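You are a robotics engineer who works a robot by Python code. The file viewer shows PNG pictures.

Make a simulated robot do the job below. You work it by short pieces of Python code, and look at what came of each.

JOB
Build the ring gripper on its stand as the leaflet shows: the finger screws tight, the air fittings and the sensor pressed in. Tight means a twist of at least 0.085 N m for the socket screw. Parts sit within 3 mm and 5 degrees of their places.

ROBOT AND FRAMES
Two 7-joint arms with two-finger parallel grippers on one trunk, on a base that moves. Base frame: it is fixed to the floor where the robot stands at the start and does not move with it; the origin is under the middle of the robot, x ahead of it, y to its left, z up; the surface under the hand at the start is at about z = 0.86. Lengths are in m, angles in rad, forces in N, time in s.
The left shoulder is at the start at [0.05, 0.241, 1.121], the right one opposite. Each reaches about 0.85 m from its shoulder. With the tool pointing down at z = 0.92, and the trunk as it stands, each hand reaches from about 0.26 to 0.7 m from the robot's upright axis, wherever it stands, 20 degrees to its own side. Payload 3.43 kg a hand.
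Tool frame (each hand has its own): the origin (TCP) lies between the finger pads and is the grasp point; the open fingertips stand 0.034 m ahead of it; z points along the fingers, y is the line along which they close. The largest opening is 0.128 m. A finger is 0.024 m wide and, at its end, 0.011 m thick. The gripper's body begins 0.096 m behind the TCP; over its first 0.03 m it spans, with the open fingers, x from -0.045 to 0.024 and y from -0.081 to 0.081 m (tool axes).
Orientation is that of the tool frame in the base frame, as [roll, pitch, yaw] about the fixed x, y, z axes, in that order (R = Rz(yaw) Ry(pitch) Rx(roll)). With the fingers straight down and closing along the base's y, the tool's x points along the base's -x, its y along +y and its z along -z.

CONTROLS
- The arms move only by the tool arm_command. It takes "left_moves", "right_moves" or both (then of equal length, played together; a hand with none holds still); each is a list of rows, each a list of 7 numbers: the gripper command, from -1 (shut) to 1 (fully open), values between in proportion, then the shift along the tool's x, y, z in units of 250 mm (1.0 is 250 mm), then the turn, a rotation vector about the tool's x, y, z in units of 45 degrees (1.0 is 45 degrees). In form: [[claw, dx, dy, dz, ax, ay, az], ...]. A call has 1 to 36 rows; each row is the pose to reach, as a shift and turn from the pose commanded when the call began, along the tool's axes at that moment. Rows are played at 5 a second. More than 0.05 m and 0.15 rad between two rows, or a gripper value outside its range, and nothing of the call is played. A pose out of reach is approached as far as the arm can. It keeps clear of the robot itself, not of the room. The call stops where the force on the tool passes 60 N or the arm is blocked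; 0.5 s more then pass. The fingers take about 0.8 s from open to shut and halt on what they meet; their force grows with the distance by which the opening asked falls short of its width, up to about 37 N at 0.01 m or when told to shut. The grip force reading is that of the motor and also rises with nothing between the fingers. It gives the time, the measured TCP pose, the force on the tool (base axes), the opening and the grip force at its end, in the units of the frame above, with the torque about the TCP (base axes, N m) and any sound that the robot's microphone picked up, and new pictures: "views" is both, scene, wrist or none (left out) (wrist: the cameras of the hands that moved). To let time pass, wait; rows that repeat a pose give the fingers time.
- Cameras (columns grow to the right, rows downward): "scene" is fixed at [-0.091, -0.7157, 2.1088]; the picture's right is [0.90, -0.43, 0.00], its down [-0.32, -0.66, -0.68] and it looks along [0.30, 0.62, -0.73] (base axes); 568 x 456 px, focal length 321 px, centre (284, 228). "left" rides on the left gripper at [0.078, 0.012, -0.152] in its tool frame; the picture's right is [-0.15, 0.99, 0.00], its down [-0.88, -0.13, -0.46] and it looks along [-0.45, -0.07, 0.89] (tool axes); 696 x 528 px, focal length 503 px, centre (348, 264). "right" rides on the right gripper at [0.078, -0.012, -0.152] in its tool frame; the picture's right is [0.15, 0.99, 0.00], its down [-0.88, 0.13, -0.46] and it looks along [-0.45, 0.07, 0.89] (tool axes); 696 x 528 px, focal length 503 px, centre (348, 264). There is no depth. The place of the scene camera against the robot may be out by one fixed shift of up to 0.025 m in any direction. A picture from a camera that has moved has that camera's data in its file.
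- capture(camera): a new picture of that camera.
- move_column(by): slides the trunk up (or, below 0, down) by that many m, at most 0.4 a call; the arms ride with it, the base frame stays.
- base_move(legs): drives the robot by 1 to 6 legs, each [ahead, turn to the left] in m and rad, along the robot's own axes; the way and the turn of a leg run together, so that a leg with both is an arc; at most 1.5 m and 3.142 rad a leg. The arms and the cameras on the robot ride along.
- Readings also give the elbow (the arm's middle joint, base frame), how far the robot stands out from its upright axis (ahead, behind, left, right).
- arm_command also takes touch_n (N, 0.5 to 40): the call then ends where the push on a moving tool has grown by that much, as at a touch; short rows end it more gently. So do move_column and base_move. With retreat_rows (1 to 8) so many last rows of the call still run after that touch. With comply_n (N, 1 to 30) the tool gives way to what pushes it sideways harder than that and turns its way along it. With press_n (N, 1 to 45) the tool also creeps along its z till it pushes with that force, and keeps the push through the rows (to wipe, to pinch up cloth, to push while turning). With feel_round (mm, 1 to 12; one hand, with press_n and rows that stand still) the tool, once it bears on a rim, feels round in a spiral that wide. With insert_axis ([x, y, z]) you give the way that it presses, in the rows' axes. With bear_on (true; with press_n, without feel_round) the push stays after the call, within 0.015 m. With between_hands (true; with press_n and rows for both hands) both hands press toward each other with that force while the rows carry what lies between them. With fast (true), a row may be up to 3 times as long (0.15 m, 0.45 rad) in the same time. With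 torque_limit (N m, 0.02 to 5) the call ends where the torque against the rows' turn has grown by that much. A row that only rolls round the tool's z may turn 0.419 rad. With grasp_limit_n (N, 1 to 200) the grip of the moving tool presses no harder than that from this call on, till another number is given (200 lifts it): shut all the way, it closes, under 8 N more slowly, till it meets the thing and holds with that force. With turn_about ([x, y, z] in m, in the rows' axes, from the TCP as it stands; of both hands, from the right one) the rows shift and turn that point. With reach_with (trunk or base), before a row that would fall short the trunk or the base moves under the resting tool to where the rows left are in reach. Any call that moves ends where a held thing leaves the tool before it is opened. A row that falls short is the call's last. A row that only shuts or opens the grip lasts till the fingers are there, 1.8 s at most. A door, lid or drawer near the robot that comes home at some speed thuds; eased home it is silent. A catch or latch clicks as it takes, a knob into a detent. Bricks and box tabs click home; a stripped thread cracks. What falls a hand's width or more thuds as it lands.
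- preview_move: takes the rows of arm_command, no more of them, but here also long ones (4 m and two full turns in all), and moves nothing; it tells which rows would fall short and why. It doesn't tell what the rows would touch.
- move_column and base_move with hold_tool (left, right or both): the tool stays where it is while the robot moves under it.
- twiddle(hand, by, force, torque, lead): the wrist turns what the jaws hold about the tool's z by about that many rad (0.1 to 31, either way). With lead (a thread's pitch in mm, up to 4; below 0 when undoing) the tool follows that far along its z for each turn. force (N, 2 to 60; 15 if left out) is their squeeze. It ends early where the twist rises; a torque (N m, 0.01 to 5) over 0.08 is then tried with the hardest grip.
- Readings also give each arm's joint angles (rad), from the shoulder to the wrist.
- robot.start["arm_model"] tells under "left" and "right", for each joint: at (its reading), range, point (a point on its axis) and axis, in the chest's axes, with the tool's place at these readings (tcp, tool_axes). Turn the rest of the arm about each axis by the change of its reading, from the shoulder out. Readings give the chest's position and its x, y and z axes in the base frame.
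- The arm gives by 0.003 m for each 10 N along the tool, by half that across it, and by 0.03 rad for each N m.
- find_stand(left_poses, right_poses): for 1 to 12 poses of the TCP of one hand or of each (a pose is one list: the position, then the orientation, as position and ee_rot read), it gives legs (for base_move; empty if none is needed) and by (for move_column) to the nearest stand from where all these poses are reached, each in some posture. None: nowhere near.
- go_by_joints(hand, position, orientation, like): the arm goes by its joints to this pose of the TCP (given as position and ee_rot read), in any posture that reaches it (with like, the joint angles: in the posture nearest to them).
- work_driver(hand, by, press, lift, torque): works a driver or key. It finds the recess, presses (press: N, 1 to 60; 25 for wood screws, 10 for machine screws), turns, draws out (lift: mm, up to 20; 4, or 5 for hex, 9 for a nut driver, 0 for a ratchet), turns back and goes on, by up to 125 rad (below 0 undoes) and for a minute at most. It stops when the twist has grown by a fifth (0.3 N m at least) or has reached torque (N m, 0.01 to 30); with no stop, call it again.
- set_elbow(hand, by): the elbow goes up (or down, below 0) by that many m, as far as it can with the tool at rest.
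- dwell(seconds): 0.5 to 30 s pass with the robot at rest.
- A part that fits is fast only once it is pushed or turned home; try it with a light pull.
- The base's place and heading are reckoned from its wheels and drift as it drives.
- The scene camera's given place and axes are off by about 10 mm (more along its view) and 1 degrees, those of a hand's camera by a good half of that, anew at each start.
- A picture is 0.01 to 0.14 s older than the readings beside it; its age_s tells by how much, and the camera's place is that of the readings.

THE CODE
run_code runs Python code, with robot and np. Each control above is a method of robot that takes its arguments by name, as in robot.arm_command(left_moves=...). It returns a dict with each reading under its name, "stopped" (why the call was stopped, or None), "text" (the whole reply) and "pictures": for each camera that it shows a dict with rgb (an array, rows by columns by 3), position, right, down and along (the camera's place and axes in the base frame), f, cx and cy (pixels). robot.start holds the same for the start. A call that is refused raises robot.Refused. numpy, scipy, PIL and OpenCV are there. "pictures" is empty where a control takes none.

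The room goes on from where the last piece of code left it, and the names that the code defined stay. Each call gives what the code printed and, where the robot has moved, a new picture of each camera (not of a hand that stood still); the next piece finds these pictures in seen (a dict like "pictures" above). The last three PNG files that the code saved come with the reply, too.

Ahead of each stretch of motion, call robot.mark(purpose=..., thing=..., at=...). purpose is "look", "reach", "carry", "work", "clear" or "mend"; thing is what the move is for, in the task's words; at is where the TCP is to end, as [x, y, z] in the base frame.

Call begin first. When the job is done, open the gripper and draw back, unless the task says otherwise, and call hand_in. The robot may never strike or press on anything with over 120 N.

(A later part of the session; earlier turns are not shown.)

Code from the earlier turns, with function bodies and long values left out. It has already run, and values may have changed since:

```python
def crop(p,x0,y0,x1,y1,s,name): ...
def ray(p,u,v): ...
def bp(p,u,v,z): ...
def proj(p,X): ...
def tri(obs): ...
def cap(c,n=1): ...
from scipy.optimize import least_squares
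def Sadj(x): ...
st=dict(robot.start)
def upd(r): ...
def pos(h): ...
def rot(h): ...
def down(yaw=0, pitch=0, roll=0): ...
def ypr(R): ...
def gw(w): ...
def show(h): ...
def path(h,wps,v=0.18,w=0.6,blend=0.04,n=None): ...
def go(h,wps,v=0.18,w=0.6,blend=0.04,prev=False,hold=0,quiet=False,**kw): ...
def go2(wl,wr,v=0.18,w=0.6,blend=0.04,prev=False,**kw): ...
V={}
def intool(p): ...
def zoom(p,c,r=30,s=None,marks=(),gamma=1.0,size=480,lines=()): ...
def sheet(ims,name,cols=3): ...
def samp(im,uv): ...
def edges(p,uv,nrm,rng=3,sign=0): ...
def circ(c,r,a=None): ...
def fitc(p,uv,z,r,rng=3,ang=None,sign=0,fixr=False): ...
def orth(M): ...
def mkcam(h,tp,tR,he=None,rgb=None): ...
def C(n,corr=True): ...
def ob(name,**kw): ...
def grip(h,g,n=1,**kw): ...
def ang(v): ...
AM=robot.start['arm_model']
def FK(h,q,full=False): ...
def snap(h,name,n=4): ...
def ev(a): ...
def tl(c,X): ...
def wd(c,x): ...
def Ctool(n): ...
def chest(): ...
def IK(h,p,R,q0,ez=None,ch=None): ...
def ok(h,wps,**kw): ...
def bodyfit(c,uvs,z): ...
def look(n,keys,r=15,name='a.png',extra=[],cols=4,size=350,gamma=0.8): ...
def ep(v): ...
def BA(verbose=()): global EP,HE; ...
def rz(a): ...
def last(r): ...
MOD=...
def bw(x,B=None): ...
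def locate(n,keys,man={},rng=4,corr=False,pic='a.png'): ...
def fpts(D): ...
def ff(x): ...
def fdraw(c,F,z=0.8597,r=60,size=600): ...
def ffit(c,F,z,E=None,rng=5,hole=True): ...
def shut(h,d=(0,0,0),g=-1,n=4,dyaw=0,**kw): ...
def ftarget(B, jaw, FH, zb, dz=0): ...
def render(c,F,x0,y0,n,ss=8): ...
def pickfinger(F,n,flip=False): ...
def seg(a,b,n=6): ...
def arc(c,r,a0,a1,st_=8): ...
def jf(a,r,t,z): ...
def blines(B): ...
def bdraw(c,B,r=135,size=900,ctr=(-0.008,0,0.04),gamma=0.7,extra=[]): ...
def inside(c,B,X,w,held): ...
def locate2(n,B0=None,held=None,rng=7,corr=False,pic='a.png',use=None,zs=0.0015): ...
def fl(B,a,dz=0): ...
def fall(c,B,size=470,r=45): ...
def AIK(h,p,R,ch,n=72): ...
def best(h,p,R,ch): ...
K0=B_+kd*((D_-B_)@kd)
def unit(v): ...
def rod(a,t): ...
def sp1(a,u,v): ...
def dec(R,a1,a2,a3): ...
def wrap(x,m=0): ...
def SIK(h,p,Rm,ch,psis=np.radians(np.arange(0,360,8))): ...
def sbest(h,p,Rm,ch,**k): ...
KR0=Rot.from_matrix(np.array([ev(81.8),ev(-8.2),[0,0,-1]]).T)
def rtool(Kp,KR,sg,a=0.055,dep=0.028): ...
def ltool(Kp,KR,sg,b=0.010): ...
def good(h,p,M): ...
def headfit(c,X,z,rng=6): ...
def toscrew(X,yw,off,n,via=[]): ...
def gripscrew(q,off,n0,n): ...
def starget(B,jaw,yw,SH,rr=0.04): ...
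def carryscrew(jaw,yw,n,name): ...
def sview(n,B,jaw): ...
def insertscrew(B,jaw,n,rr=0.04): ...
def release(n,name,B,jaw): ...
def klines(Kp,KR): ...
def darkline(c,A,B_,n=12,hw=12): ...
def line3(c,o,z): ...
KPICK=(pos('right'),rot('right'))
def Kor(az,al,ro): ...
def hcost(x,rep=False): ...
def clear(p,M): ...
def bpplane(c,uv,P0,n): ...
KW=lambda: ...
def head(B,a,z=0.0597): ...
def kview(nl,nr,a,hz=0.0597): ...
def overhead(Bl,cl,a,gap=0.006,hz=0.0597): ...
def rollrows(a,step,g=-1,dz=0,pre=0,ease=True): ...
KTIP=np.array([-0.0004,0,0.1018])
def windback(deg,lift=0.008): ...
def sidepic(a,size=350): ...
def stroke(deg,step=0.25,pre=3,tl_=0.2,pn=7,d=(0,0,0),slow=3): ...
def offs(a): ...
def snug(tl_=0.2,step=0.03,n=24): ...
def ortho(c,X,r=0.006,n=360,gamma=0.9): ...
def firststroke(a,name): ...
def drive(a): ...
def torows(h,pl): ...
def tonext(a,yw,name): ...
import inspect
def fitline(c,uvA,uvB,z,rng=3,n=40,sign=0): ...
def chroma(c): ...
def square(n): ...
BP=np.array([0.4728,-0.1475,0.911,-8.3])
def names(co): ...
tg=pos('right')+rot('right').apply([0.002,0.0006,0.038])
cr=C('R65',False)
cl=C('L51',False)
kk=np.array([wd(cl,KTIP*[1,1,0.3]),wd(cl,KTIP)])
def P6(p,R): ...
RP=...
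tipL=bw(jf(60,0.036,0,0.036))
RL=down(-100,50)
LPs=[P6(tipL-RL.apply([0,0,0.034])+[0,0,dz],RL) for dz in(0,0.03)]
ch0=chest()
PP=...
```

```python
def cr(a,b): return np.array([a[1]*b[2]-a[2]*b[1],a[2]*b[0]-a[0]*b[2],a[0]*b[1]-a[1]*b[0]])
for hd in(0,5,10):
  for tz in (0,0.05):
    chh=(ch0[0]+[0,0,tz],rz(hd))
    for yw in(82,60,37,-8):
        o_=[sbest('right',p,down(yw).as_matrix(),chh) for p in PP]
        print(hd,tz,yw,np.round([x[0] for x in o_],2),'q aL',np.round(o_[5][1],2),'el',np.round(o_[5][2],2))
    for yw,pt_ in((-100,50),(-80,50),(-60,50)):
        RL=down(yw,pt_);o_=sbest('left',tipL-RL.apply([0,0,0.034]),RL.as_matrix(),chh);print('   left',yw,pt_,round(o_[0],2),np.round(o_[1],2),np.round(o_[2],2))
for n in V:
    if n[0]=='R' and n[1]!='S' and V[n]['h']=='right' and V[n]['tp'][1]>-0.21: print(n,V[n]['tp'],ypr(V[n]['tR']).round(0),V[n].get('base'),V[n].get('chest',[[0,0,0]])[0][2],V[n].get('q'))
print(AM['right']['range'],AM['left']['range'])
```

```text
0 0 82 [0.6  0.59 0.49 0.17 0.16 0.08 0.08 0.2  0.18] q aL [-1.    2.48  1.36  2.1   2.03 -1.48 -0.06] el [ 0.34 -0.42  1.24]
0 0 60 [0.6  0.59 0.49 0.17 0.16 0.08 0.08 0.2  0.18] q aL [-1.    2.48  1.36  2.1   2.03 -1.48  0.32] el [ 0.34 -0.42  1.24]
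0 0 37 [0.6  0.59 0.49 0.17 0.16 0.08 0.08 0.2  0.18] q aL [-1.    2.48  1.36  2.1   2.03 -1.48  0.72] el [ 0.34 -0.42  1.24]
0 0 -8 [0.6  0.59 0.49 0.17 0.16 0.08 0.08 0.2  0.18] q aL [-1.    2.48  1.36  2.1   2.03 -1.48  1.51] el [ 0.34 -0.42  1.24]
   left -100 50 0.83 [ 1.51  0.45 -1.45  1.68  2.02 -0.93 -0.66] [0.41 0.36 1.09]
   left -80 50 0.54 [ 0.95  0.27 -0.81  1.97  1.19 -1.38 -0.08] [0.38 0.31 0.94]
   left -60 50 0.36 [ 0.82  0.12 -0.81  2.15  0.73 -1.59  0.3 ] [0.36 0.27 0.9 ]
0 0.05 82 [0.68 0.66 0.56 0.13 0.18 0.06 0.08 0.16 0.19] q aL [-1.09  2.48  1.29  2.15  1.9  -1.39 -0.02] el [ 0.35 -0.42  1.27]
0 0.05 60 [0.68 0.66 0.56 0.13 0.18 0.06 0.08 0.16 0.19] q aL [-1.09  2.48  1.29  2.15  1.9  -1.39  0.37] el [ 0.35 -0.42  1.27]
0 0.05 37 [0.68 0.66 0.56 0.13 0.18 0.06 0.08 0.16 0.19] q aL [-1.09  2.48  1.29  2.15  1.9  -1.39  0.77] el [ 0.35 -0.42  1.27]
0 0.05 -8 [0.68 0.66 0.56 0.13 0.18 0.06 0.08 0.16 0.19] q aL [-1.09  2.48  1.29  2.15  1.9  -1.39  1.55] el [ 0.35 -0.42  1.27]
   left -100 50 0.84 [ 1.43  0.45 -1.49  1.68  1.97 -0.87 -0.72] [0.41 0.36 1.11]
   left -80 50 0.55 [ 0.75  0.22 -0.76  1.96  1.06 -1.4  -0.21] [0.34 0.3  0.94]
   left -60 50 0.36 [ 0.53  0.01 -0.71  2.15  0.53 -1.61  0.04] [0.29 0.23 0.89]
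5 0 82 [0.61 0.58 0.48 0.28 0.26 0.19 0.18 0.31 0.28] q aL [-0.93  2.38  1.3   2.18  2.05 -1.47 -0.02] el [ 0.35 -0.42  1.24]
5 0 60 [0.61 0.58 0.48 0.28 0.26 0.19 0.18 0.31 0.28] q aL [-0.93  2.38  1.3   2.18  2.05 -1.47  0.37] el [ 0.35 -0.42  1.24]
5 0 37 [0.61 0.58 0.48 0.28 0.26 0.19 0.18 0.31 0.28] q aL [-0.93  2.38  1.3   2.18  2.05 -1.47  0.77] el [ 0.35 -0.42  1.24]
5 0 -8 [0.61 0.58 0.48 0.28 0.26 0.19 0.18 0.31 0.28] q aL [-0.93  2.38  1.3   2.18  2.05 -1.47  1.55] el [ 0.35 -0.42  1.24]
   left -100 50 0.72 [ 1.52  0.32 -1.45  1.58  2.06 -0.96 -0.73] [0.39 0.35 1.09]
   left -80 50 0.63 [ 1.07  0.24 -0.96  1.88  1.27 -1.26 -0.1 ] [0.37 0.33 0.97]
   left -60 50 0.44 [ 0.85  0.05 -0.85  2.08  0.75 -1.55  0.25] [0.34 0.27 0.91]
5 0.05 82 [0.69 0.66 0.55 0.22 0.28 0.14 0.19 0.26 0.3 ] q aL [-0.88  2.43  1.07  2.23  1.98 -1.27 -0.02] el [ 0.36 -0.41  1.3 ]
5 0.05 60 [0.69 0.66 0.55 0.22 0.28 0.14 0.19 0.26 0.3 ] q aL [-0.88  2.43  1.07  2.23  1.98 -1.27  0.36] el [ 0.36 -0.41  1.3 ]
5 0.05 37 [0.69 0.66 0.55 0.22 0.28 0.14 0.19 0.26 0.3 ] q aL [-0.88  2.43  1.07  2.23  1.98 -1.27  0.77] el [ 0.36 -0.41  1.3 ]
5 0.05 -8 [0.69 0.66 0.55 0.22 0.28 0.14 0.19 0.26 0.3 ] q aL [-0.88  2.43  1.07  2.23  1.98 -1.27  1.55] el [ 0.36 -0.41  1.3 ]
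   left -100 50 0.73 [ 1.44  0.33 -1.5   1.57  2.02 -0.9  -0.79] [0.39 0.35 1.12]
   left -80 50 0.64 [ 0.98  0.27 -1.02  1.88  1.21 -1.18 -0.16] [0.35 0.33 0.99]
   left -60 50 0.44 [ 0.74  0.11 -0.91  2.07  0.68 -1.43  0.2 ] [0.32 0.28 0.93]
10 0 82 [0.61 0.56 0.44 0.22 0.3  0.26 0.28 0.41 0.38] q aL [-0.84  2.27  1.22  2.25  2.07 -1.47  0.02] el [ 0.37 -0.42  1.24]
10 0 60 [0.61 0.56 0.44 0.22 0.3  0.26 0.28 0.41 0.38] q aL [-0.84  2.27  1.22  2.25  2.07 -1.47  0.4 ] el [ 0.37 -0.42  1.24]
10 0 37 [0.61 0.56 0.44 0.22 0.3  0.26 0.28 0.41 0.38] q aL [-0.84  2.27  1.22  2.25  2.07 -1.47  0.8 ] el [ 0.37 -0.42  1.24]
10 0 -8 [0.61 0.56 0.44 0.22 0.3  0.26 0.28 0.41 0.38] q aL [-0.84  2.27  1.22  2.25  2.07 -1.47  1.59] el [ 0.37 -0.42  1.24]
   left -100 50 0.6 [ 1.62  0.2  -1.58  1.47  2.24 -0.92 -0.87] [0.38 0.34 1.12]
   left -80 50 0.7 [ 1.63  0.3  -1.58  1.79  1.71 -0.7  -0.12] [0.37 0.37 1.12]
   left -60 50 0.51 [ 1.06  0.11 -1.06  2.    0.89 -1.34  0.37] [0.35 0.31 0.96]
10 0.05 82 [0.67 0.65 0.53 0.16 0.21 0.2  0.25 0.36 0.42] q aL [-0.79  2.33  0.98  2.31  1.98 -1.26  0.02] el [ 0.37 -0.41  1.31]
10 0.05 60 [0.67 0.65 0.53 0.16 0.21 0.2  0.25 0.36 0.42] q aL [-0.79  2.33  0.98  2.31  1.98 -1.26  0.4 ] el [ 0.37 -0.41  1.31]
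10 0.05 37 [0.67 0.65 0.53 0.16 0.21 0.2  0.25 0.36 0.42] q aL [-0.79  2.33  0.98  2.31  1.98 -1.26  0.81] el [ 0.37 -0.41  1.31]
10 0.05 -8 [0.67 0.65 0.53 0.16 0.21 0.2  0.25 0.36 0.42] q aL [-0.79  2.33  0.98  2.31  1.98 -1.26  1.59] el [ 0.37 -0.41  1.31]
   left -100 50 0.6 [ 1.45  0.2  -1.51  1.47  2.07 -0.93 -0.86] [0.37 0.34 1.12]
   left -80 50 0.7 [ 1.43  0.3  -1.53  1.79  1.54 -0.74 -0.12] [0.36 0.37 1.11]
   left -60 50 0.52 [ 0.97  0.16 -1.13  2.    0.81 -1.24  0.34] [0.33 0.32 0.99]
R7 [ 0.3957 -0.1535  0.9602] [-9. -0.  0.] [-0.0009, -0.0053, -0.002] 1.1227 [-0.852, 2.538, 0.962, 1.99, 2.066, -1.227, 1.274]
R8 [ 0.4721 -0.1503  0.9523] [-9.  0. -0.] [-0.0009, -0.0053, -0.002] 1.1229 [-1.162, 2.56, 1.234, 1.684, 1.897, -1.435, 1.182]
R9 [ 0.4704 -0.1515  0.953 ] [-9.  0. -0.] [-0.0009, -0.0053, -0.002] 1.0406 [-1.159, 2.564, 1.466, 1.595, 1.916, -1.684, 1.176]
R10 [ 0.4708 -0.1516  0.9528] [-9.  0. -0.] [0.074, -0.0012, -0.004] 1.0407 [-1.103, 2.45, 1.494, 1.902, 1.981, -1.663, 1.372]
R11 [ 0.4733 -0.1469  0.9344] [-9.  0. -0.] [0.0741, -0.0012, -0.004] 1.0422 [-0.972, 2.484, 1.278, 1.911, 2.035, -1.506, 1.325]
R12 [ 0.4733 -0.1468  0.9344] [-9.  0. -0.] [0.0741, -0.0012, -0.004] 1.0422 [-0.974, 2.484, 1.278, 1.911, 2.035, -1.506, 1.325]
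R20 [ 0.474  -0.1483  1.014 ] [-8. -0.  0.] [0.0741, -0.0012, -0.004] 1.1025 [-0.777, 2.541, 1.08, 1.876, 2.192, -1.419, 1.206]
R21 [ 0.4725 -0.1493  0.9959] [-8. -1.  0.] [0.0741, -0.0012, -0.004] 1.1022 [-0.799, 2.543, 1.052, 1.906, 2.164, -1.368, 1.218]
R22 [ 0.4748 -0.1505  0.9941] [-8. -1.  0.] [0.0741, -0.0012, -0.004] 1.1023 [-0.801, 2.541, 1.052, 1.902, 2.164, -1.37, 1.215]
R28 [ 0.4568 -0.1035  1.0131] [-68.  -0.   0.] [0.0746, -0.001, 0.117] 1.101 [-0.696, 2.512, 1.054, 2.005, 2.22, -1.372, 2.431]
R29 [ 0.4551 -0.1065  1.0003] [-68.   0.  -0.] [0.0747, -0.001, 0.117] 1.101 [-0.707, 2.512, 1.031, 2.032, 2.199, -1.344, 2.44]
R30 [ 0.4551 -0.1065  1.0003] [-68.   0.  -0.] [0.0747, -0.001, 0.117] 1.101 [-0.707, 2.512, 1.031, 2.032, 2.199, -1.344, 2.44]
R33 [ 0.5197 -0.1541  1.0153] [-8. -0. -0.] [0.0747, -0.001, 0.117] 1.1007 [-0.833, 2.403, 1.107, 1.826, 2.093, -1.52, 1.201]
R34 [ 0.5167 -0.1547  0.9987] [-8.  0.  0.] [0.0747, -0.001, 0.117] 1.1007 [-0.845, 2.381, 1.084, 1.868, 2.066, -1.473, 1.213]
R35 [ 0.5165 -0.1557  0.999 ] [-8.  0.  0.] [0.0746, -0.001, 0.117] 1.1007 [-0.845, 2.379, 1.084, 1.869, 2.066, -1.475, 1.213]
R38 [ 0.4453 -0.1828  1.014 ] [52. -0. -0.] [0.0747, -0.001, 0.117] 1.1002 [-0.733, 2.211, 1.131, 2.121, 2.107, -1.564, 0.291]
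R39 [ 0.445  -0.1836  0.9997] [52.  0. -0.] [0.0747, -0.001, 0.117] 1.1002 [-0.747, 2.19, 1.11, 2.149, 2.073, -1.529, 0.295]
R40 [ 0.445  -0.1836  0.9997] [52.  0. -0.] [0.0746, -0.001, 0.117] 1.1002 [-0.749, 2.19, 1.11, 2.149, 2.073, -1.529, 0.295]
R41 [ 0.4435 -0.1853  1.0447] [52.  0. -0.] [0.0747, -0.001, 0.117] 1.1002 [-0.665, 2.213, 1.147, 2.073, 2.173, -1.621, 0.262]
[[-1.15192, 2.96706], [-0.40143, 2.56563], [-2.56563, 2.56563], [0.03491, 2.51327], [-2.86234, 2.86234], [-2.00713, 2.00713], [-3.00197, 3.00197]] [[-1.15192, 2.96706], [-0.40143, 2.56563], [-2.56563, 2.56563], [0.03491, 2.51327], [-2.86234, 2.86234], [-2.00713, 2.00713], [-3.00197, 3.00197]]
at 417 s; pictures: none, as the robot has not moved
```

```python
tgl=pos('left')+rot('left').apply([0,0,-0.055])
wr=[(KPICK[0]+[0,0,0.05],down(82.1)),(KPICK[0]+[0,0,0.014],None)]
assert ok('right',wr,v=0.16,w=0.7,blend=0.02)
assert ok('left',[(tgl,None)])
robot.mark(purpose='clear',thing='hex key (left hand lets go)',at=list(tgl))
r=grip('left',gw(0.02),1)
r=go('left',[(tgl,None)],v=0.1)
show('right');assert 0.003<st['right_gripper_width']<0.007
robot.mark(purpose='carry',thing='hex key back to its rests',at=list(KPICK[0]))
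r=go('right',wr,v=0.16,w=0.7,blend=0.02);last(r)
snap('right','R67');snap('left','L53')
```

```text
24 every row is in reach
4 every row is in reach
left t 417.7 p [ 0.3783 -0.243   1.1458] ypr [-176.39   -9.8    45.41] F [-0.2, -0.5, 0.8] T [0.01, 0.03, -0.01] w 0.0204 gf 0.0 q [1.99, 0.269, -1.251, 1.937, 1.531, -1.232, -0.969] stop None
left t 419.2 p [ 0.3694 -0.2036  1.1867] ypr [-176.39   -9.8    45.41] F [0.8, 0.0, -0.6] T [-0.02, 0.02, -0.01] w 0.0204 gf 0.0 q [2.047, 0.347, -1.15, 1.967, 1.655, -1.314, -0.99] stop None
right t 419.2 p [ 0.3877 -0.3052  1.1216] ypr [-75.72 -44.12  14.47] F [0.0, -0.8, 0.0] T [-0.01, -0.01, 0.0] w 0.0047 gf 36.7 q [-0.738, 2.154, 1.03, 1.658, 2.765, -1.436, 1.663] stop None
right t 424.5 p [ 0.3122 -0.5488  0.9097] ypr [82.25 -0.23 -0.09] F [1.9, 0.9, 0.4] T [-0.01, -0.01, -0.01] w 0.0047 gf 37.1 q [-0.749, 1.852, 0.733, 1.799, 1.759, -1.491, -1.37] stop None
right joints allow a turn about the tool's z of: [4.363, -1.571]
at 424 s; pictures: scene, right, left
```

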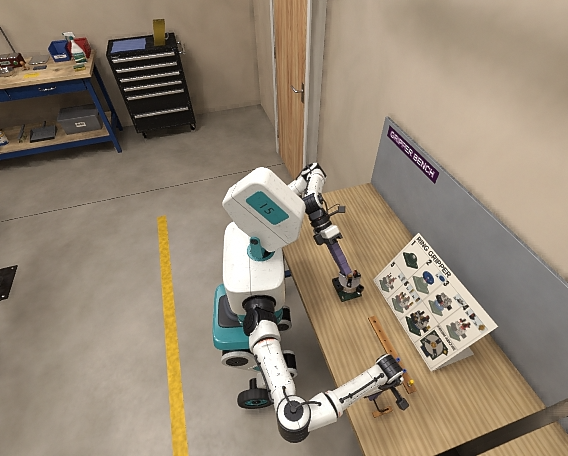

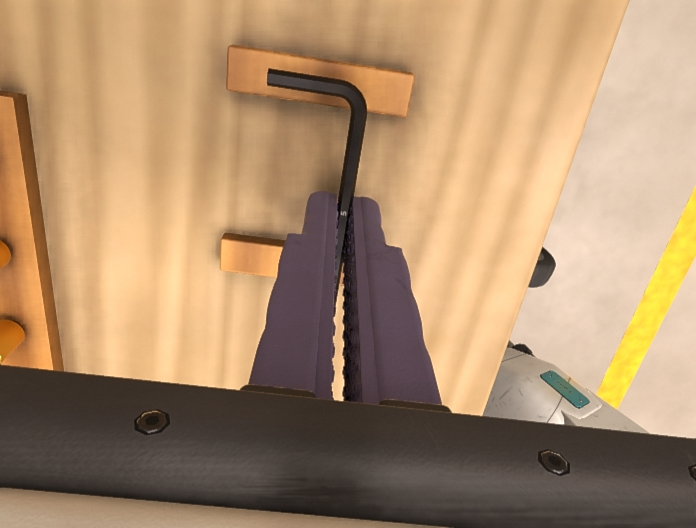

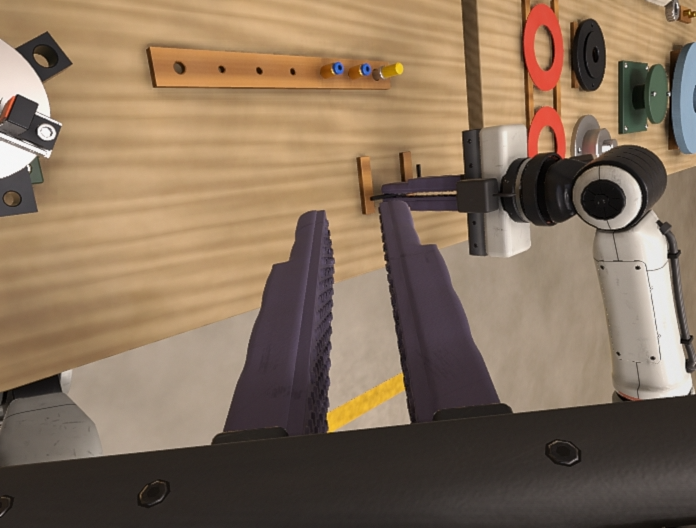

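```python
ims=[]
for n in ['R42','R43','R44','R45','R46','R67']:
    if V[n]['tp'][1]<-0.5:
        print(n,V[n]['tp'],V[n]['w']);c=C(n,False)
        kk=np.array([K0+KR0.apply([0,0.027,0]),K0,K0+KR0.apply([0.09,0,0])])
        ims.append(zoom(c,proj(c,K0+[0.005,0.04,0]),150,size=500,gamma=0.8,lines=[proj(c,kk)]))
sheet(ims,'a.png',3)
c=C('R67',False);print(bp(c,360,92,pos('right')[2]-0.026),bp(c,268,77,pos('right')[2]-0.026),K0)
```

```text
R43 [ 0.3104 -0.5494  0.8972] 0.0196
R44 [ 0.3128 -0.5493  0.895 ] 0.0043
R67 [ 0.3122 -0.5488  0.9097] 0.0047
[ 0.3057 -0.6005  0.8837] [ 0.3372 -0.6052  0.8837] [ 0.3027 -0.6021  0.868 ]
at 424 s; pictures: a.png
```

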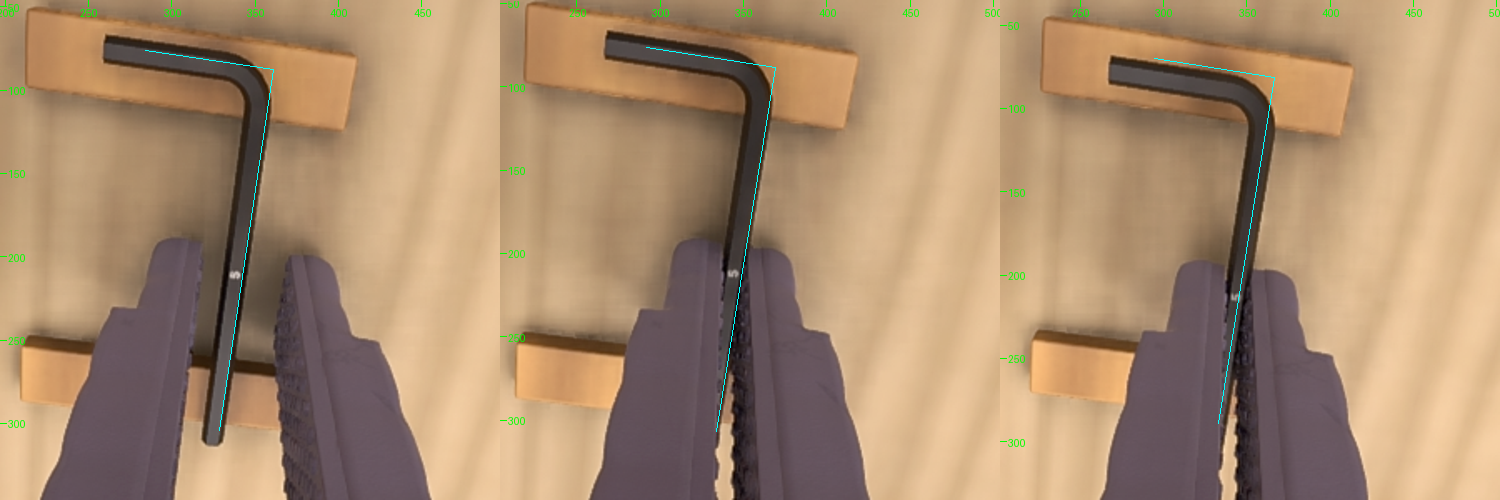

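```python
r=go('right',[(np.r_[KPICK[0][:2],0.8938],None)],v=0.015,touch_n=2.5);last(r)
assert pos('right')[2]<0.8975
robot.mark(purpose='clear',thing='hex key',at=list(pos('right')+[0,0,0.07]))
r=grip('right',gw(0.026),1)
snap('right','R68')
ims=[]
for n in ['R23','R36','L31','L33','L50','L53']:
    c=C(n);uv=proj(c,[0.461,-0.534,0.885]);print(n,uv,np.linalg.norm(c['position']-[0.461,-0.534,0.885]))
    rr=int(503*0.065/np.linalg.norm(c['position']-[0.461,-0.534,0.885]))
    ims.append(zoom(c,uv,rr,size=500,gamma=0.8))
sheet(ims,'a.png',3)
```

```text
right t 426.6 p [ 0.3133 -0.5474  0.8957] ypr [82.25 -0.23 -0.03] F [0.3, 0.3, 0.1] T [-0.03, 0.04, -0.02] w 0.0047 gf 37.1 q [-0.773, 1.857, 0.717, 1.801, 1.749, -1.452, -1.367] stop stopped in row 8 (right hand): the force on the tool changed by as much as was asked; the commanded pose now lies on the row's line, as far along as the tool got
right joints allow a turn about the tool's z of: [4.363, -1.571]
stopped in row 8 (right hand): the force on the tool changed by as much as was asked; the commanded pose now lies on the row's line, as far along as the tool got
right t 427.1 p [ 0.3133 -0.5474  0.8956] ypr [82.25 -0.23 -0.03] F [0.1, 0.2, 0.1] T [-0.02, -0.02, -0.02] w 0.0256 gf 0.0 q [-0.773, 1.857, 0.717, 1.801, 1.749, -1.452, -1.367] stop None
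R23 [ 18.6775 129.2309] 0.31618901615639955
R36 [140.2886 112.6393] 0.19213889095056583
L31 [371.7871  75.2517] 0.6004365717929759
L33 [364.0815  75.4274] 0.5559526477053689
L50 [362.6327  72.4246] 0.5551301619957288
L53 [360.229   67.5329] 0.6121267987918948
at 427 s; pictures: scene, right, a.png
```

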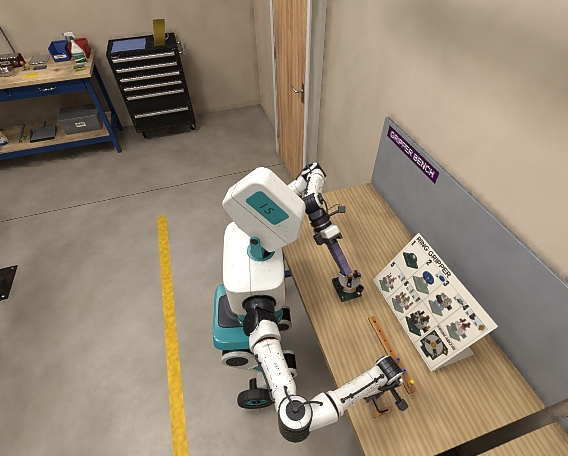

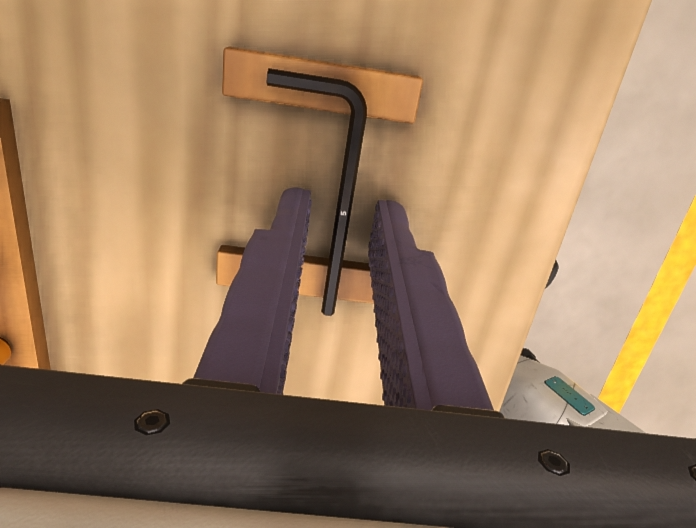

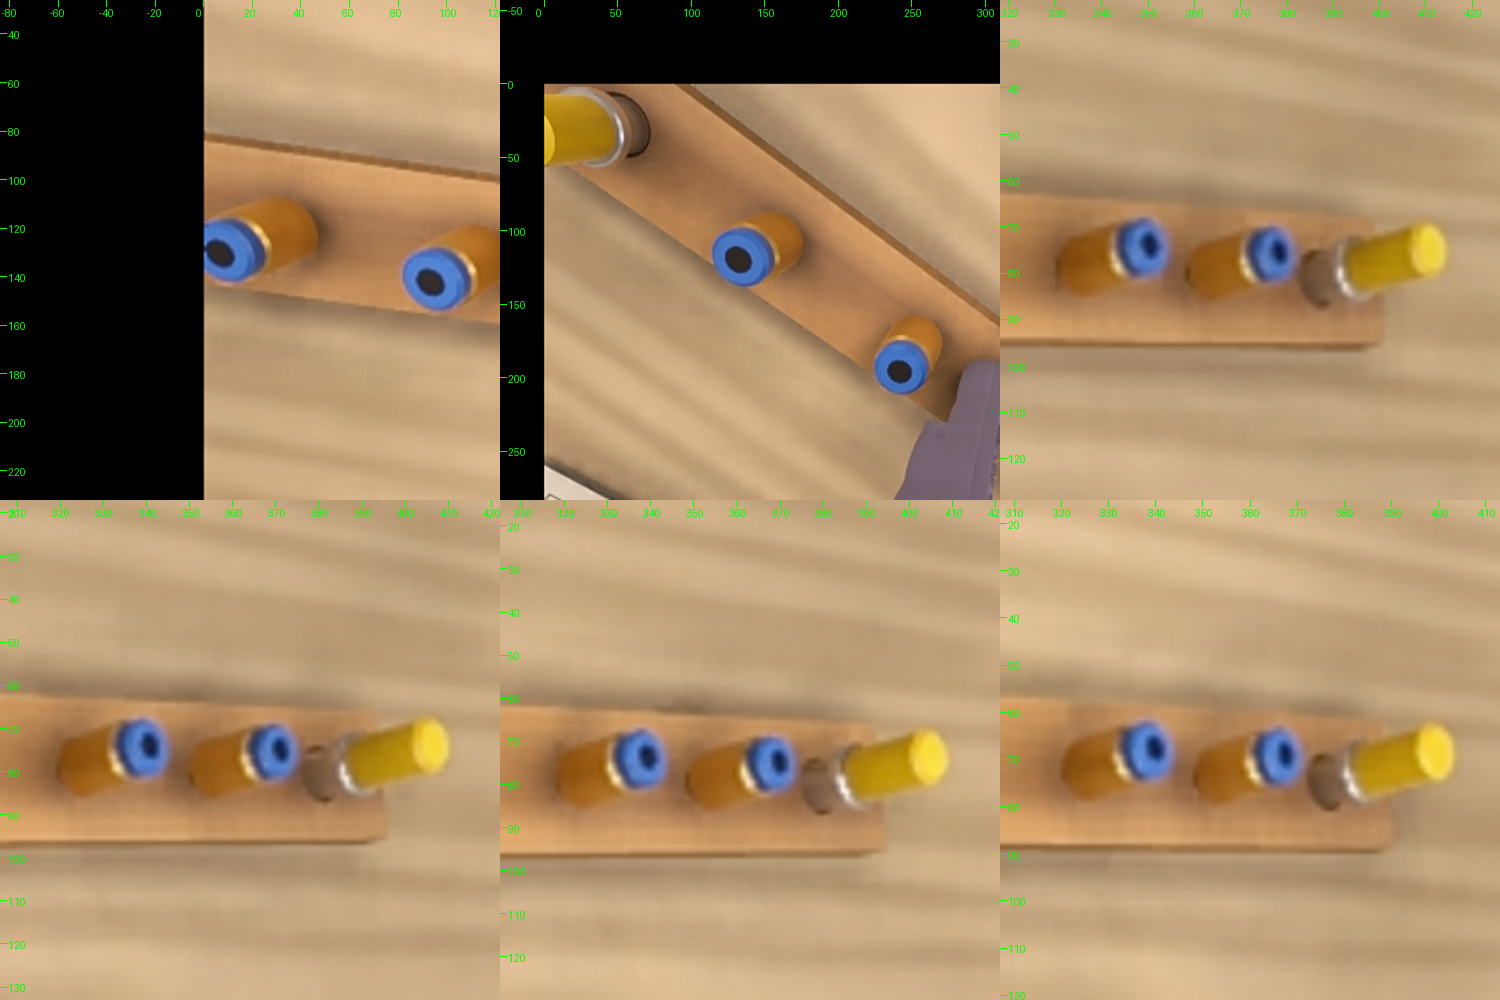

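```python
A1=np.array([0.4665,-0.492,0.8937])
wr=[(pos('right')+[0,0,0.045],None),(A1+[0,0,0.034+0.03],down(82),gw(0.028))]
assert ok('right',wr,v=0.16,blend=0.025)
robot.mark(purpose='reach',thing='first air fitting',at=list(A1+[0,0,0.02]))
r=go('right',wr,v=0.16,blend=0.025)
snap('right','R69')
r=upd(robot.base_move(legs=[[0,np.radians(7)+0.347]],hold_tool='right'));show('right');show('left');last(r);print(st['robot x, y, heading'])
snap('right','R70');snap('left','L54')
```

```text
9 every row is in reach
right t 429.3 p [ 0.4666 -0.4931  0.9605] ypr [82.14  0.23  0.26] F [0.0, 0.0, -0.5] T [-0.04, 0.01, 0.05] w 0.0282 gf 0.1 q [-0.976, 2.419, 0.873, 1.328, 2.068, -1.433, -1.367] stop None
right t 434.2 p [ 0.4685 -0.4929  0.9595] ypr [82.48  0.17 -0.15] F [-0.1, 0.0, -0.3] T [0.02, 0.01, -0.01] w 0.0282 gf 0.1 q [-0.387, 1.445, 0.791, 1.768, 1.532, -1.983, -1.194] stop None
left t 434.2 p [ 0.4301 -0.0454  1.1844] ypr [-149.29   -9.91   45.47] F [-0.4, -0.9, -0.1] T [0.0, 0.03, 0.04] w 0.0204 gf 0.1 q [2.04, 0.347, -1.145, 1.972, 1.649, -1.316, -0.988] stop None

[0.0734, 0.0001, 0.131]
at 434 s; pictures: scene, right, left
```

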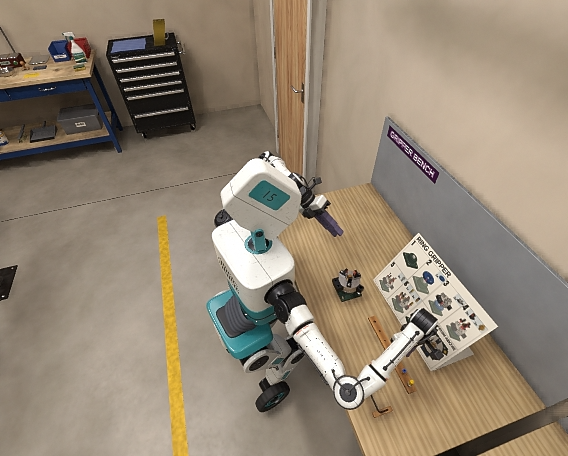

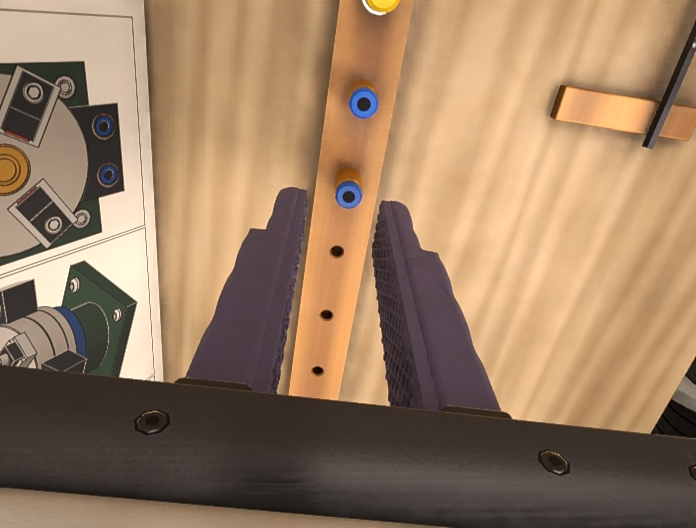

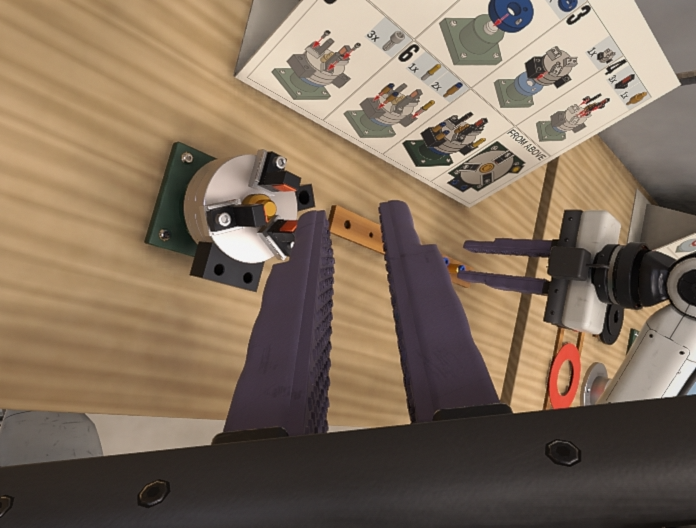

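```python
def blob(c,X,rad,fn):
    uv=proj(c,X);f=c['rgb'].astype(float);yy,xx=np.mgrid[:f.shape[0],:f.shape[1]];rp=c['f']*rad/np.linalg.norm(c['position']-X)
    for i in range(3):
        w_=fn(f)*(np.hypot(xx+.5-uv[0],yy+.5-uv[1])<rp);uv=np.array([(w_*(xx+.5)).sum(),(w_*(yy+.5)).sum()])/w_.sum()
    return uv
dark=lambda f:np.clip((110-f.max(2))/40,0,1)
A2=np.array([0.461,-0.534,0.8937])
for A in(A1,A2):
    ob=[]
    for n in ['R23','R36','R69','R70','L50','L33']:
        c=C(n);uv=blob(c,A,0.0055,dark);ob.append((c,*uv))
    print(tri(ob))
c=C('R70',False)
fs=[fitc(c,blob(c,A,0.0055,dark),0.893,0.0065,3) for A in(A1,A2)];print([(f['c'],f['r']) for f in fs])
c6=C('R36');f6=[fitc(c6,blob(c6,A,0.0055,dark),0.893,0.0065,3) for A in(A1,A2)];print([(f['c'],f['r']) for f in f6])
SE=A2+(A2-A1);ln=lambda c,P,prof:[proj(c,circ(np.r_[P[:2],z],r_)) for z,r_ in prof]
cl=C('L50',False)
pf=[(0.893,0.0065),(0.887,0.007),(0.869,0.007)];ps_=[(0.913,0.006),(0.885,0.008),(0.869,0.006)]
sheet([zoom(c,(358,110),110,size=600,lines=ln(c,fs[0]['c'],pf)+ln(c,fs[1]['c'],pf)+ln(c,2*fs[1]['c']-fs[0]['c'],ps_)),zoom(c6,(140,110),140,size=600,lines=ln(c6,f6[0]['c'],pf)+ln(c6,f6[1]['c'],pf)+ln(c6,2*f6[1]['c']-f6[0]['c'],ps_)),zoom(cl,(364,74),50,size=600,lines=ln(cl,A1,pf)+ln(cl,A2,pf)+ln(cl,SE,ps_)),zoom(V['R66'],(600,390),60,size=600)],'a.png',2)
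Bl,cl=locate2('L54',BP,pic='b.png')
```

```text
(array([ 0.4653, -0.4913,  0.8953]), [array([1.8, 0.1]), array([ 2.4, -3. ]), array([ 2.6, -3.2]), array([-0.5,  2.7]), array([ 1.3, -2.6]), array([-0.5,  0. ])])
(array([ 0.4599, -0.5326,  0.8938]), [array([4. , 0.6]), array([ 3.7, -2.8]), array([ 1.9, -3.9]), array([-1.7,  2.6]), array([ 0.4, -2.3]), array([1.4, 0.9])])
[(array([ 0.4651, -0.4925,  0.893 ]), np.float64(0.006362326194390151)), (array([ 0.4593, -0.5339,  0.893 ]), np.float64(0.006240213093129339))]
[(array([ 0.4667, -0.4916,  0.893 ]), np.float64(0.00638561035545559)), (array([ 0.4612, -0.5332,  0.893 ]), np.float64(0.006204098252518712))]
L54 body [ 0.472  -0.1489  0.9102 -8.1232] n 163 med 0.27
at 434 s; pictures: a.png, b.png
```

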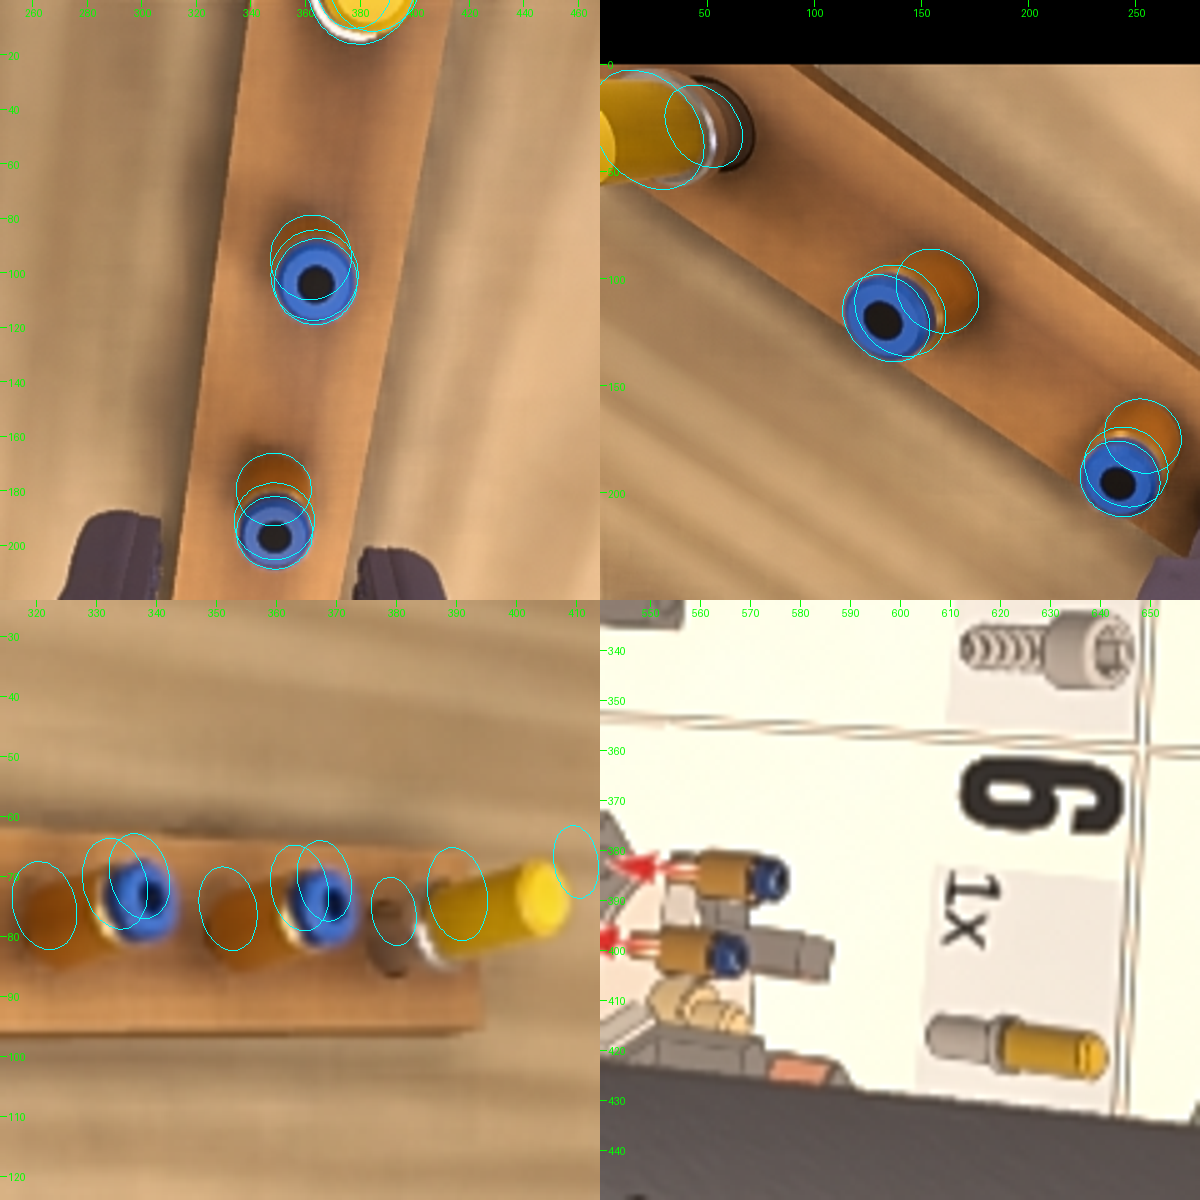

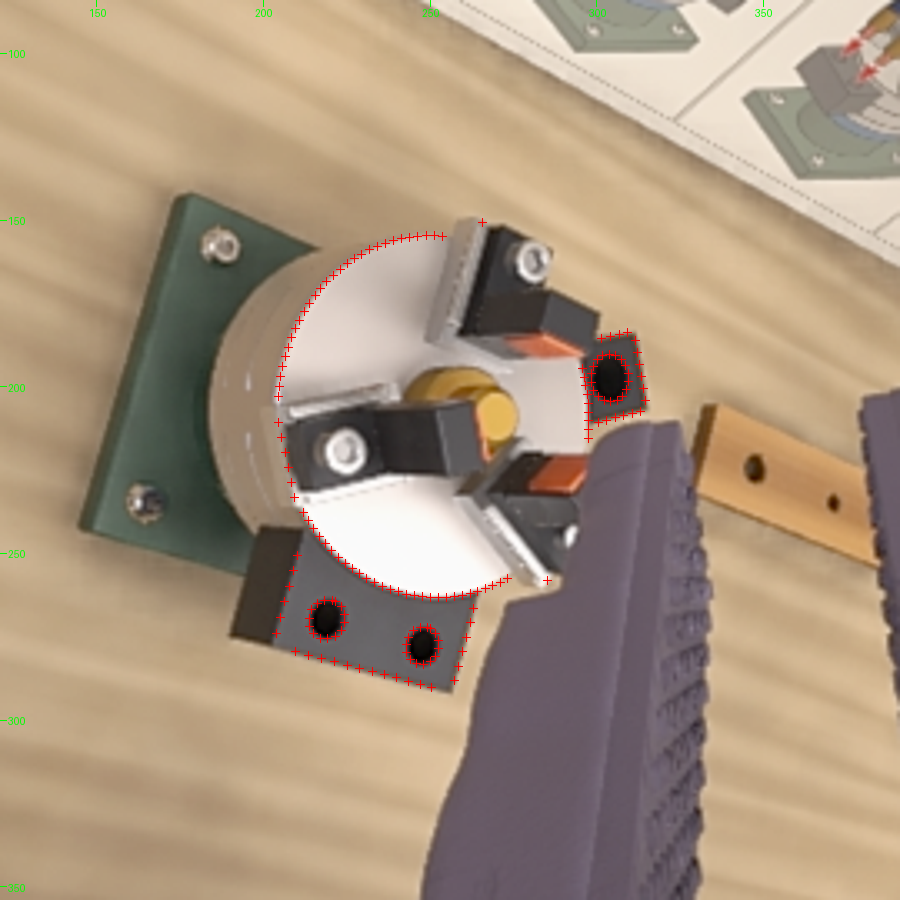

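```python
RL=down(-115,55);CP=np.array([0.0105,0,0.033])
spot=bw(jf(60,0.037,0,0.034),Bl)
PLh=spot-RL.apply(CP)
wl=[(PLh+[0.004,0.008,0.05],RL,-1),(PLh+[0,0,0.012],None,-1)]
g1=np.r_[fs[0]['c'][:2],0.912]
wr=[(g1+[0,0,0.025],down(45)),(g1,None)]
r=go2(wl,wr,v=0.13,w=0.7,blend=0.015,prev=True);assert 'every row is in reach' in r['text']
robot.mark(purpose='reach',thing='first air fitting (left hand to the body)',at=list(g1))
r=go2(wl,wr,v=0.13,w=0.7,blend=0.015);last(r)
snap('right','R71');snap('left','L55')
c=C('R71',False);f=fitc(c,blob(c,np.r_[g1[:2],0.893],0.0055,dark),0.893,0.0063,3);print(f['c'],f['r'],tl(c,f['c']))
Bl2,cl=locate2('L55',Bl,pic=None)
sheet([zoom(c,f['uv'],70,size=600,gamma=0.8,lines=ln(c,f['c'],[(0.893,0.006),(0.888,0.007),(0.868,0.007)])),bdraw(cl,Bl2,190,600)],'a.png',2)
```

```text
13 every row is in reach
left t 437.2 p [ 0.5031 -0.1012  0.9849] ypr [-114.85   54.95   -0.09] F [0.1, 1.1, 0.1] T [0.0, 0.01, -0.01] w 0.0 gf 28.8 q [1.401, 0.105, -1.244, 1.225, 2.142, -1.318, -1.086] stop None
right t 437.2 p [ 0.4669 -0.4919  0.9122] ypr [44.78  0.23  0.02] F [0.9, 0.6, -0.2] T [0.01, 0.0, -0.04] w 0.0282 gf 0.0 q [-0.403, 1.353, 0.724, 1.815, 1.445, -1.916, -0.552] stop None
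left joints allow a turn about the tool's z of: [1.92, -4.363]
right joints allow a turn about the tool's z of: [3.491, -2.443]
[ 0.4671 -0.4913  0.893 ] 0.006222086201122035 [-0.0005  0.0002  0.0192]
L55 body [  0.4599  -0.1706   0.9064 -13.1219] n 69 med 0.25
at 437 s; pictures: scene, right, left, a.png
```

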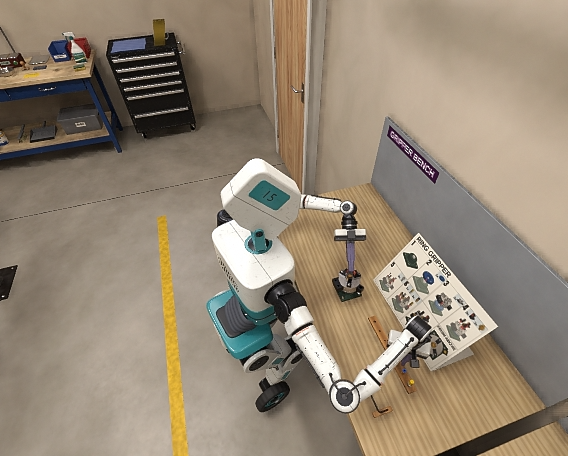

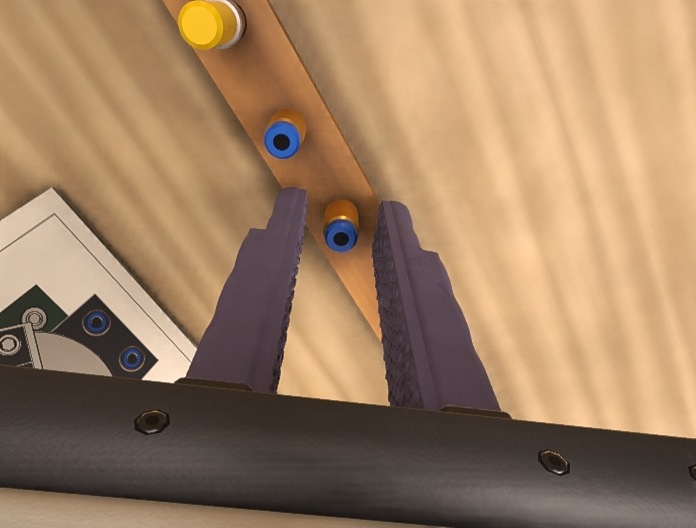

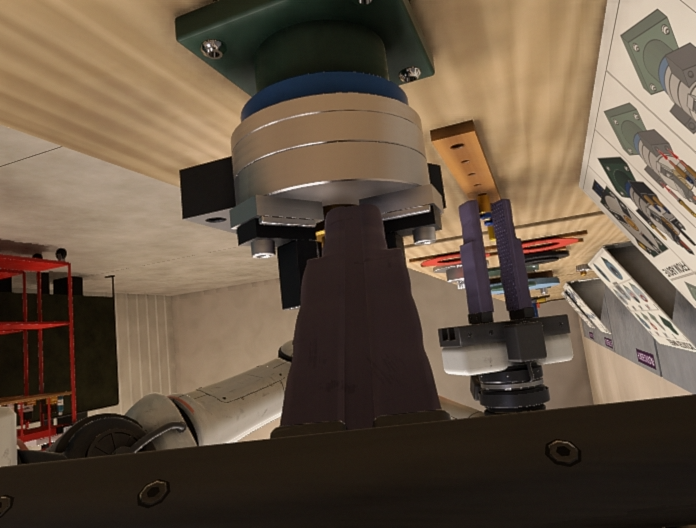

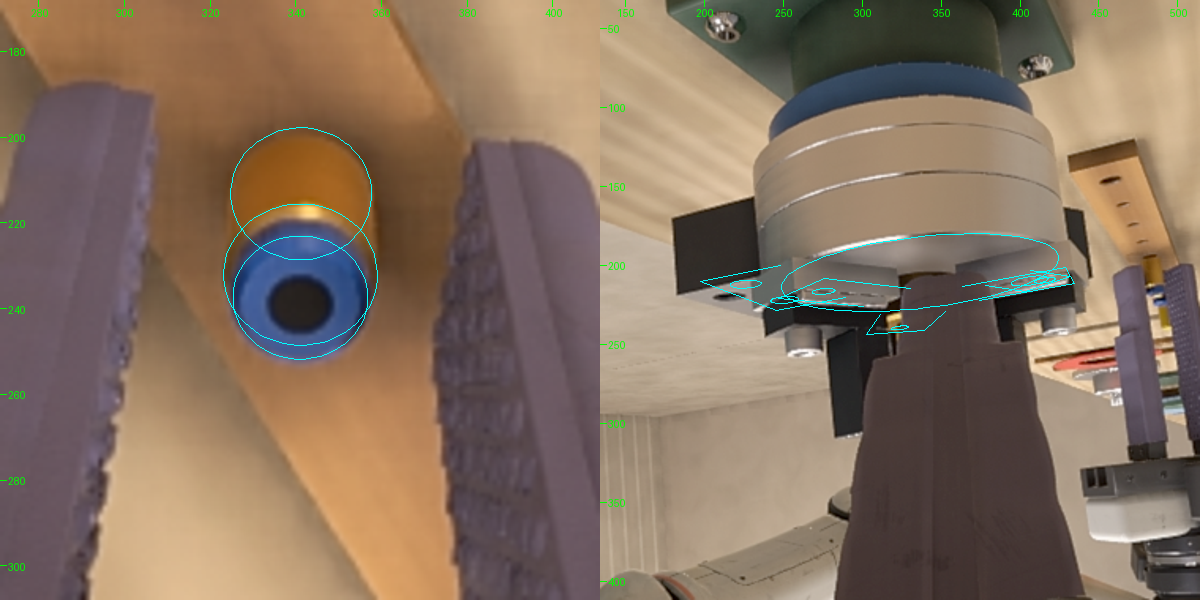

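```python
cl=C('L55',False)
def sidelines(c,B):
    return [proj(c,circ(bw([0,0,z],B),0.046)) for z in(0,0.034)]+[proj(c,circ(head(B,a,0.0557),0.0047)) for a in(0,120)]+[proj(c,circ(bw(MOD[k][0],B),0.005)) for k in('aL','aR')]
obs=[(lambda B:head(B,120,0.0557),(263,255.5)),(lambda B:head(B,0,0.0557),(424.5,242)),(lambda B:bw(MOD['aL'][0],B),(216,219.5))]
s_=least_squares(lambda x:np.concatenate([proj(cl,f_(np.r_[x,Bl[3]]))-uv for f_,uv in obs]),Bl[:3],x_scale=1e-3);print(s_.x,s_.x-Bl[:3],s_.fun)
BL2=np.r_[s_.x,Bl[3]]
sheet([zoom(cl,(320,190),150,size=750,gamma=0.7,lines=sidelines(cl,B),marks=[proj(cl,wd(cl,CP))]) for B in(Bl,BL2)],'a.png',2)
v_=wd(cl,CP)-BL2[:3];print('contact r',np.hypot(*v_[:2]),'ang',ang(v_)-Bl[3],'z',v_[2])
```

```text
[ 0.47   -0.1491  0.9141] [-0.002  -0.0002  0.0039] [ 0.5747  0.5508 -0.2933  0.4222 -0.3476 -1.1119]
contact r 0.03771394395223332 ang 58.12526595004282 z 0.04325714061285513
at 437 s; pictures: a.png
```

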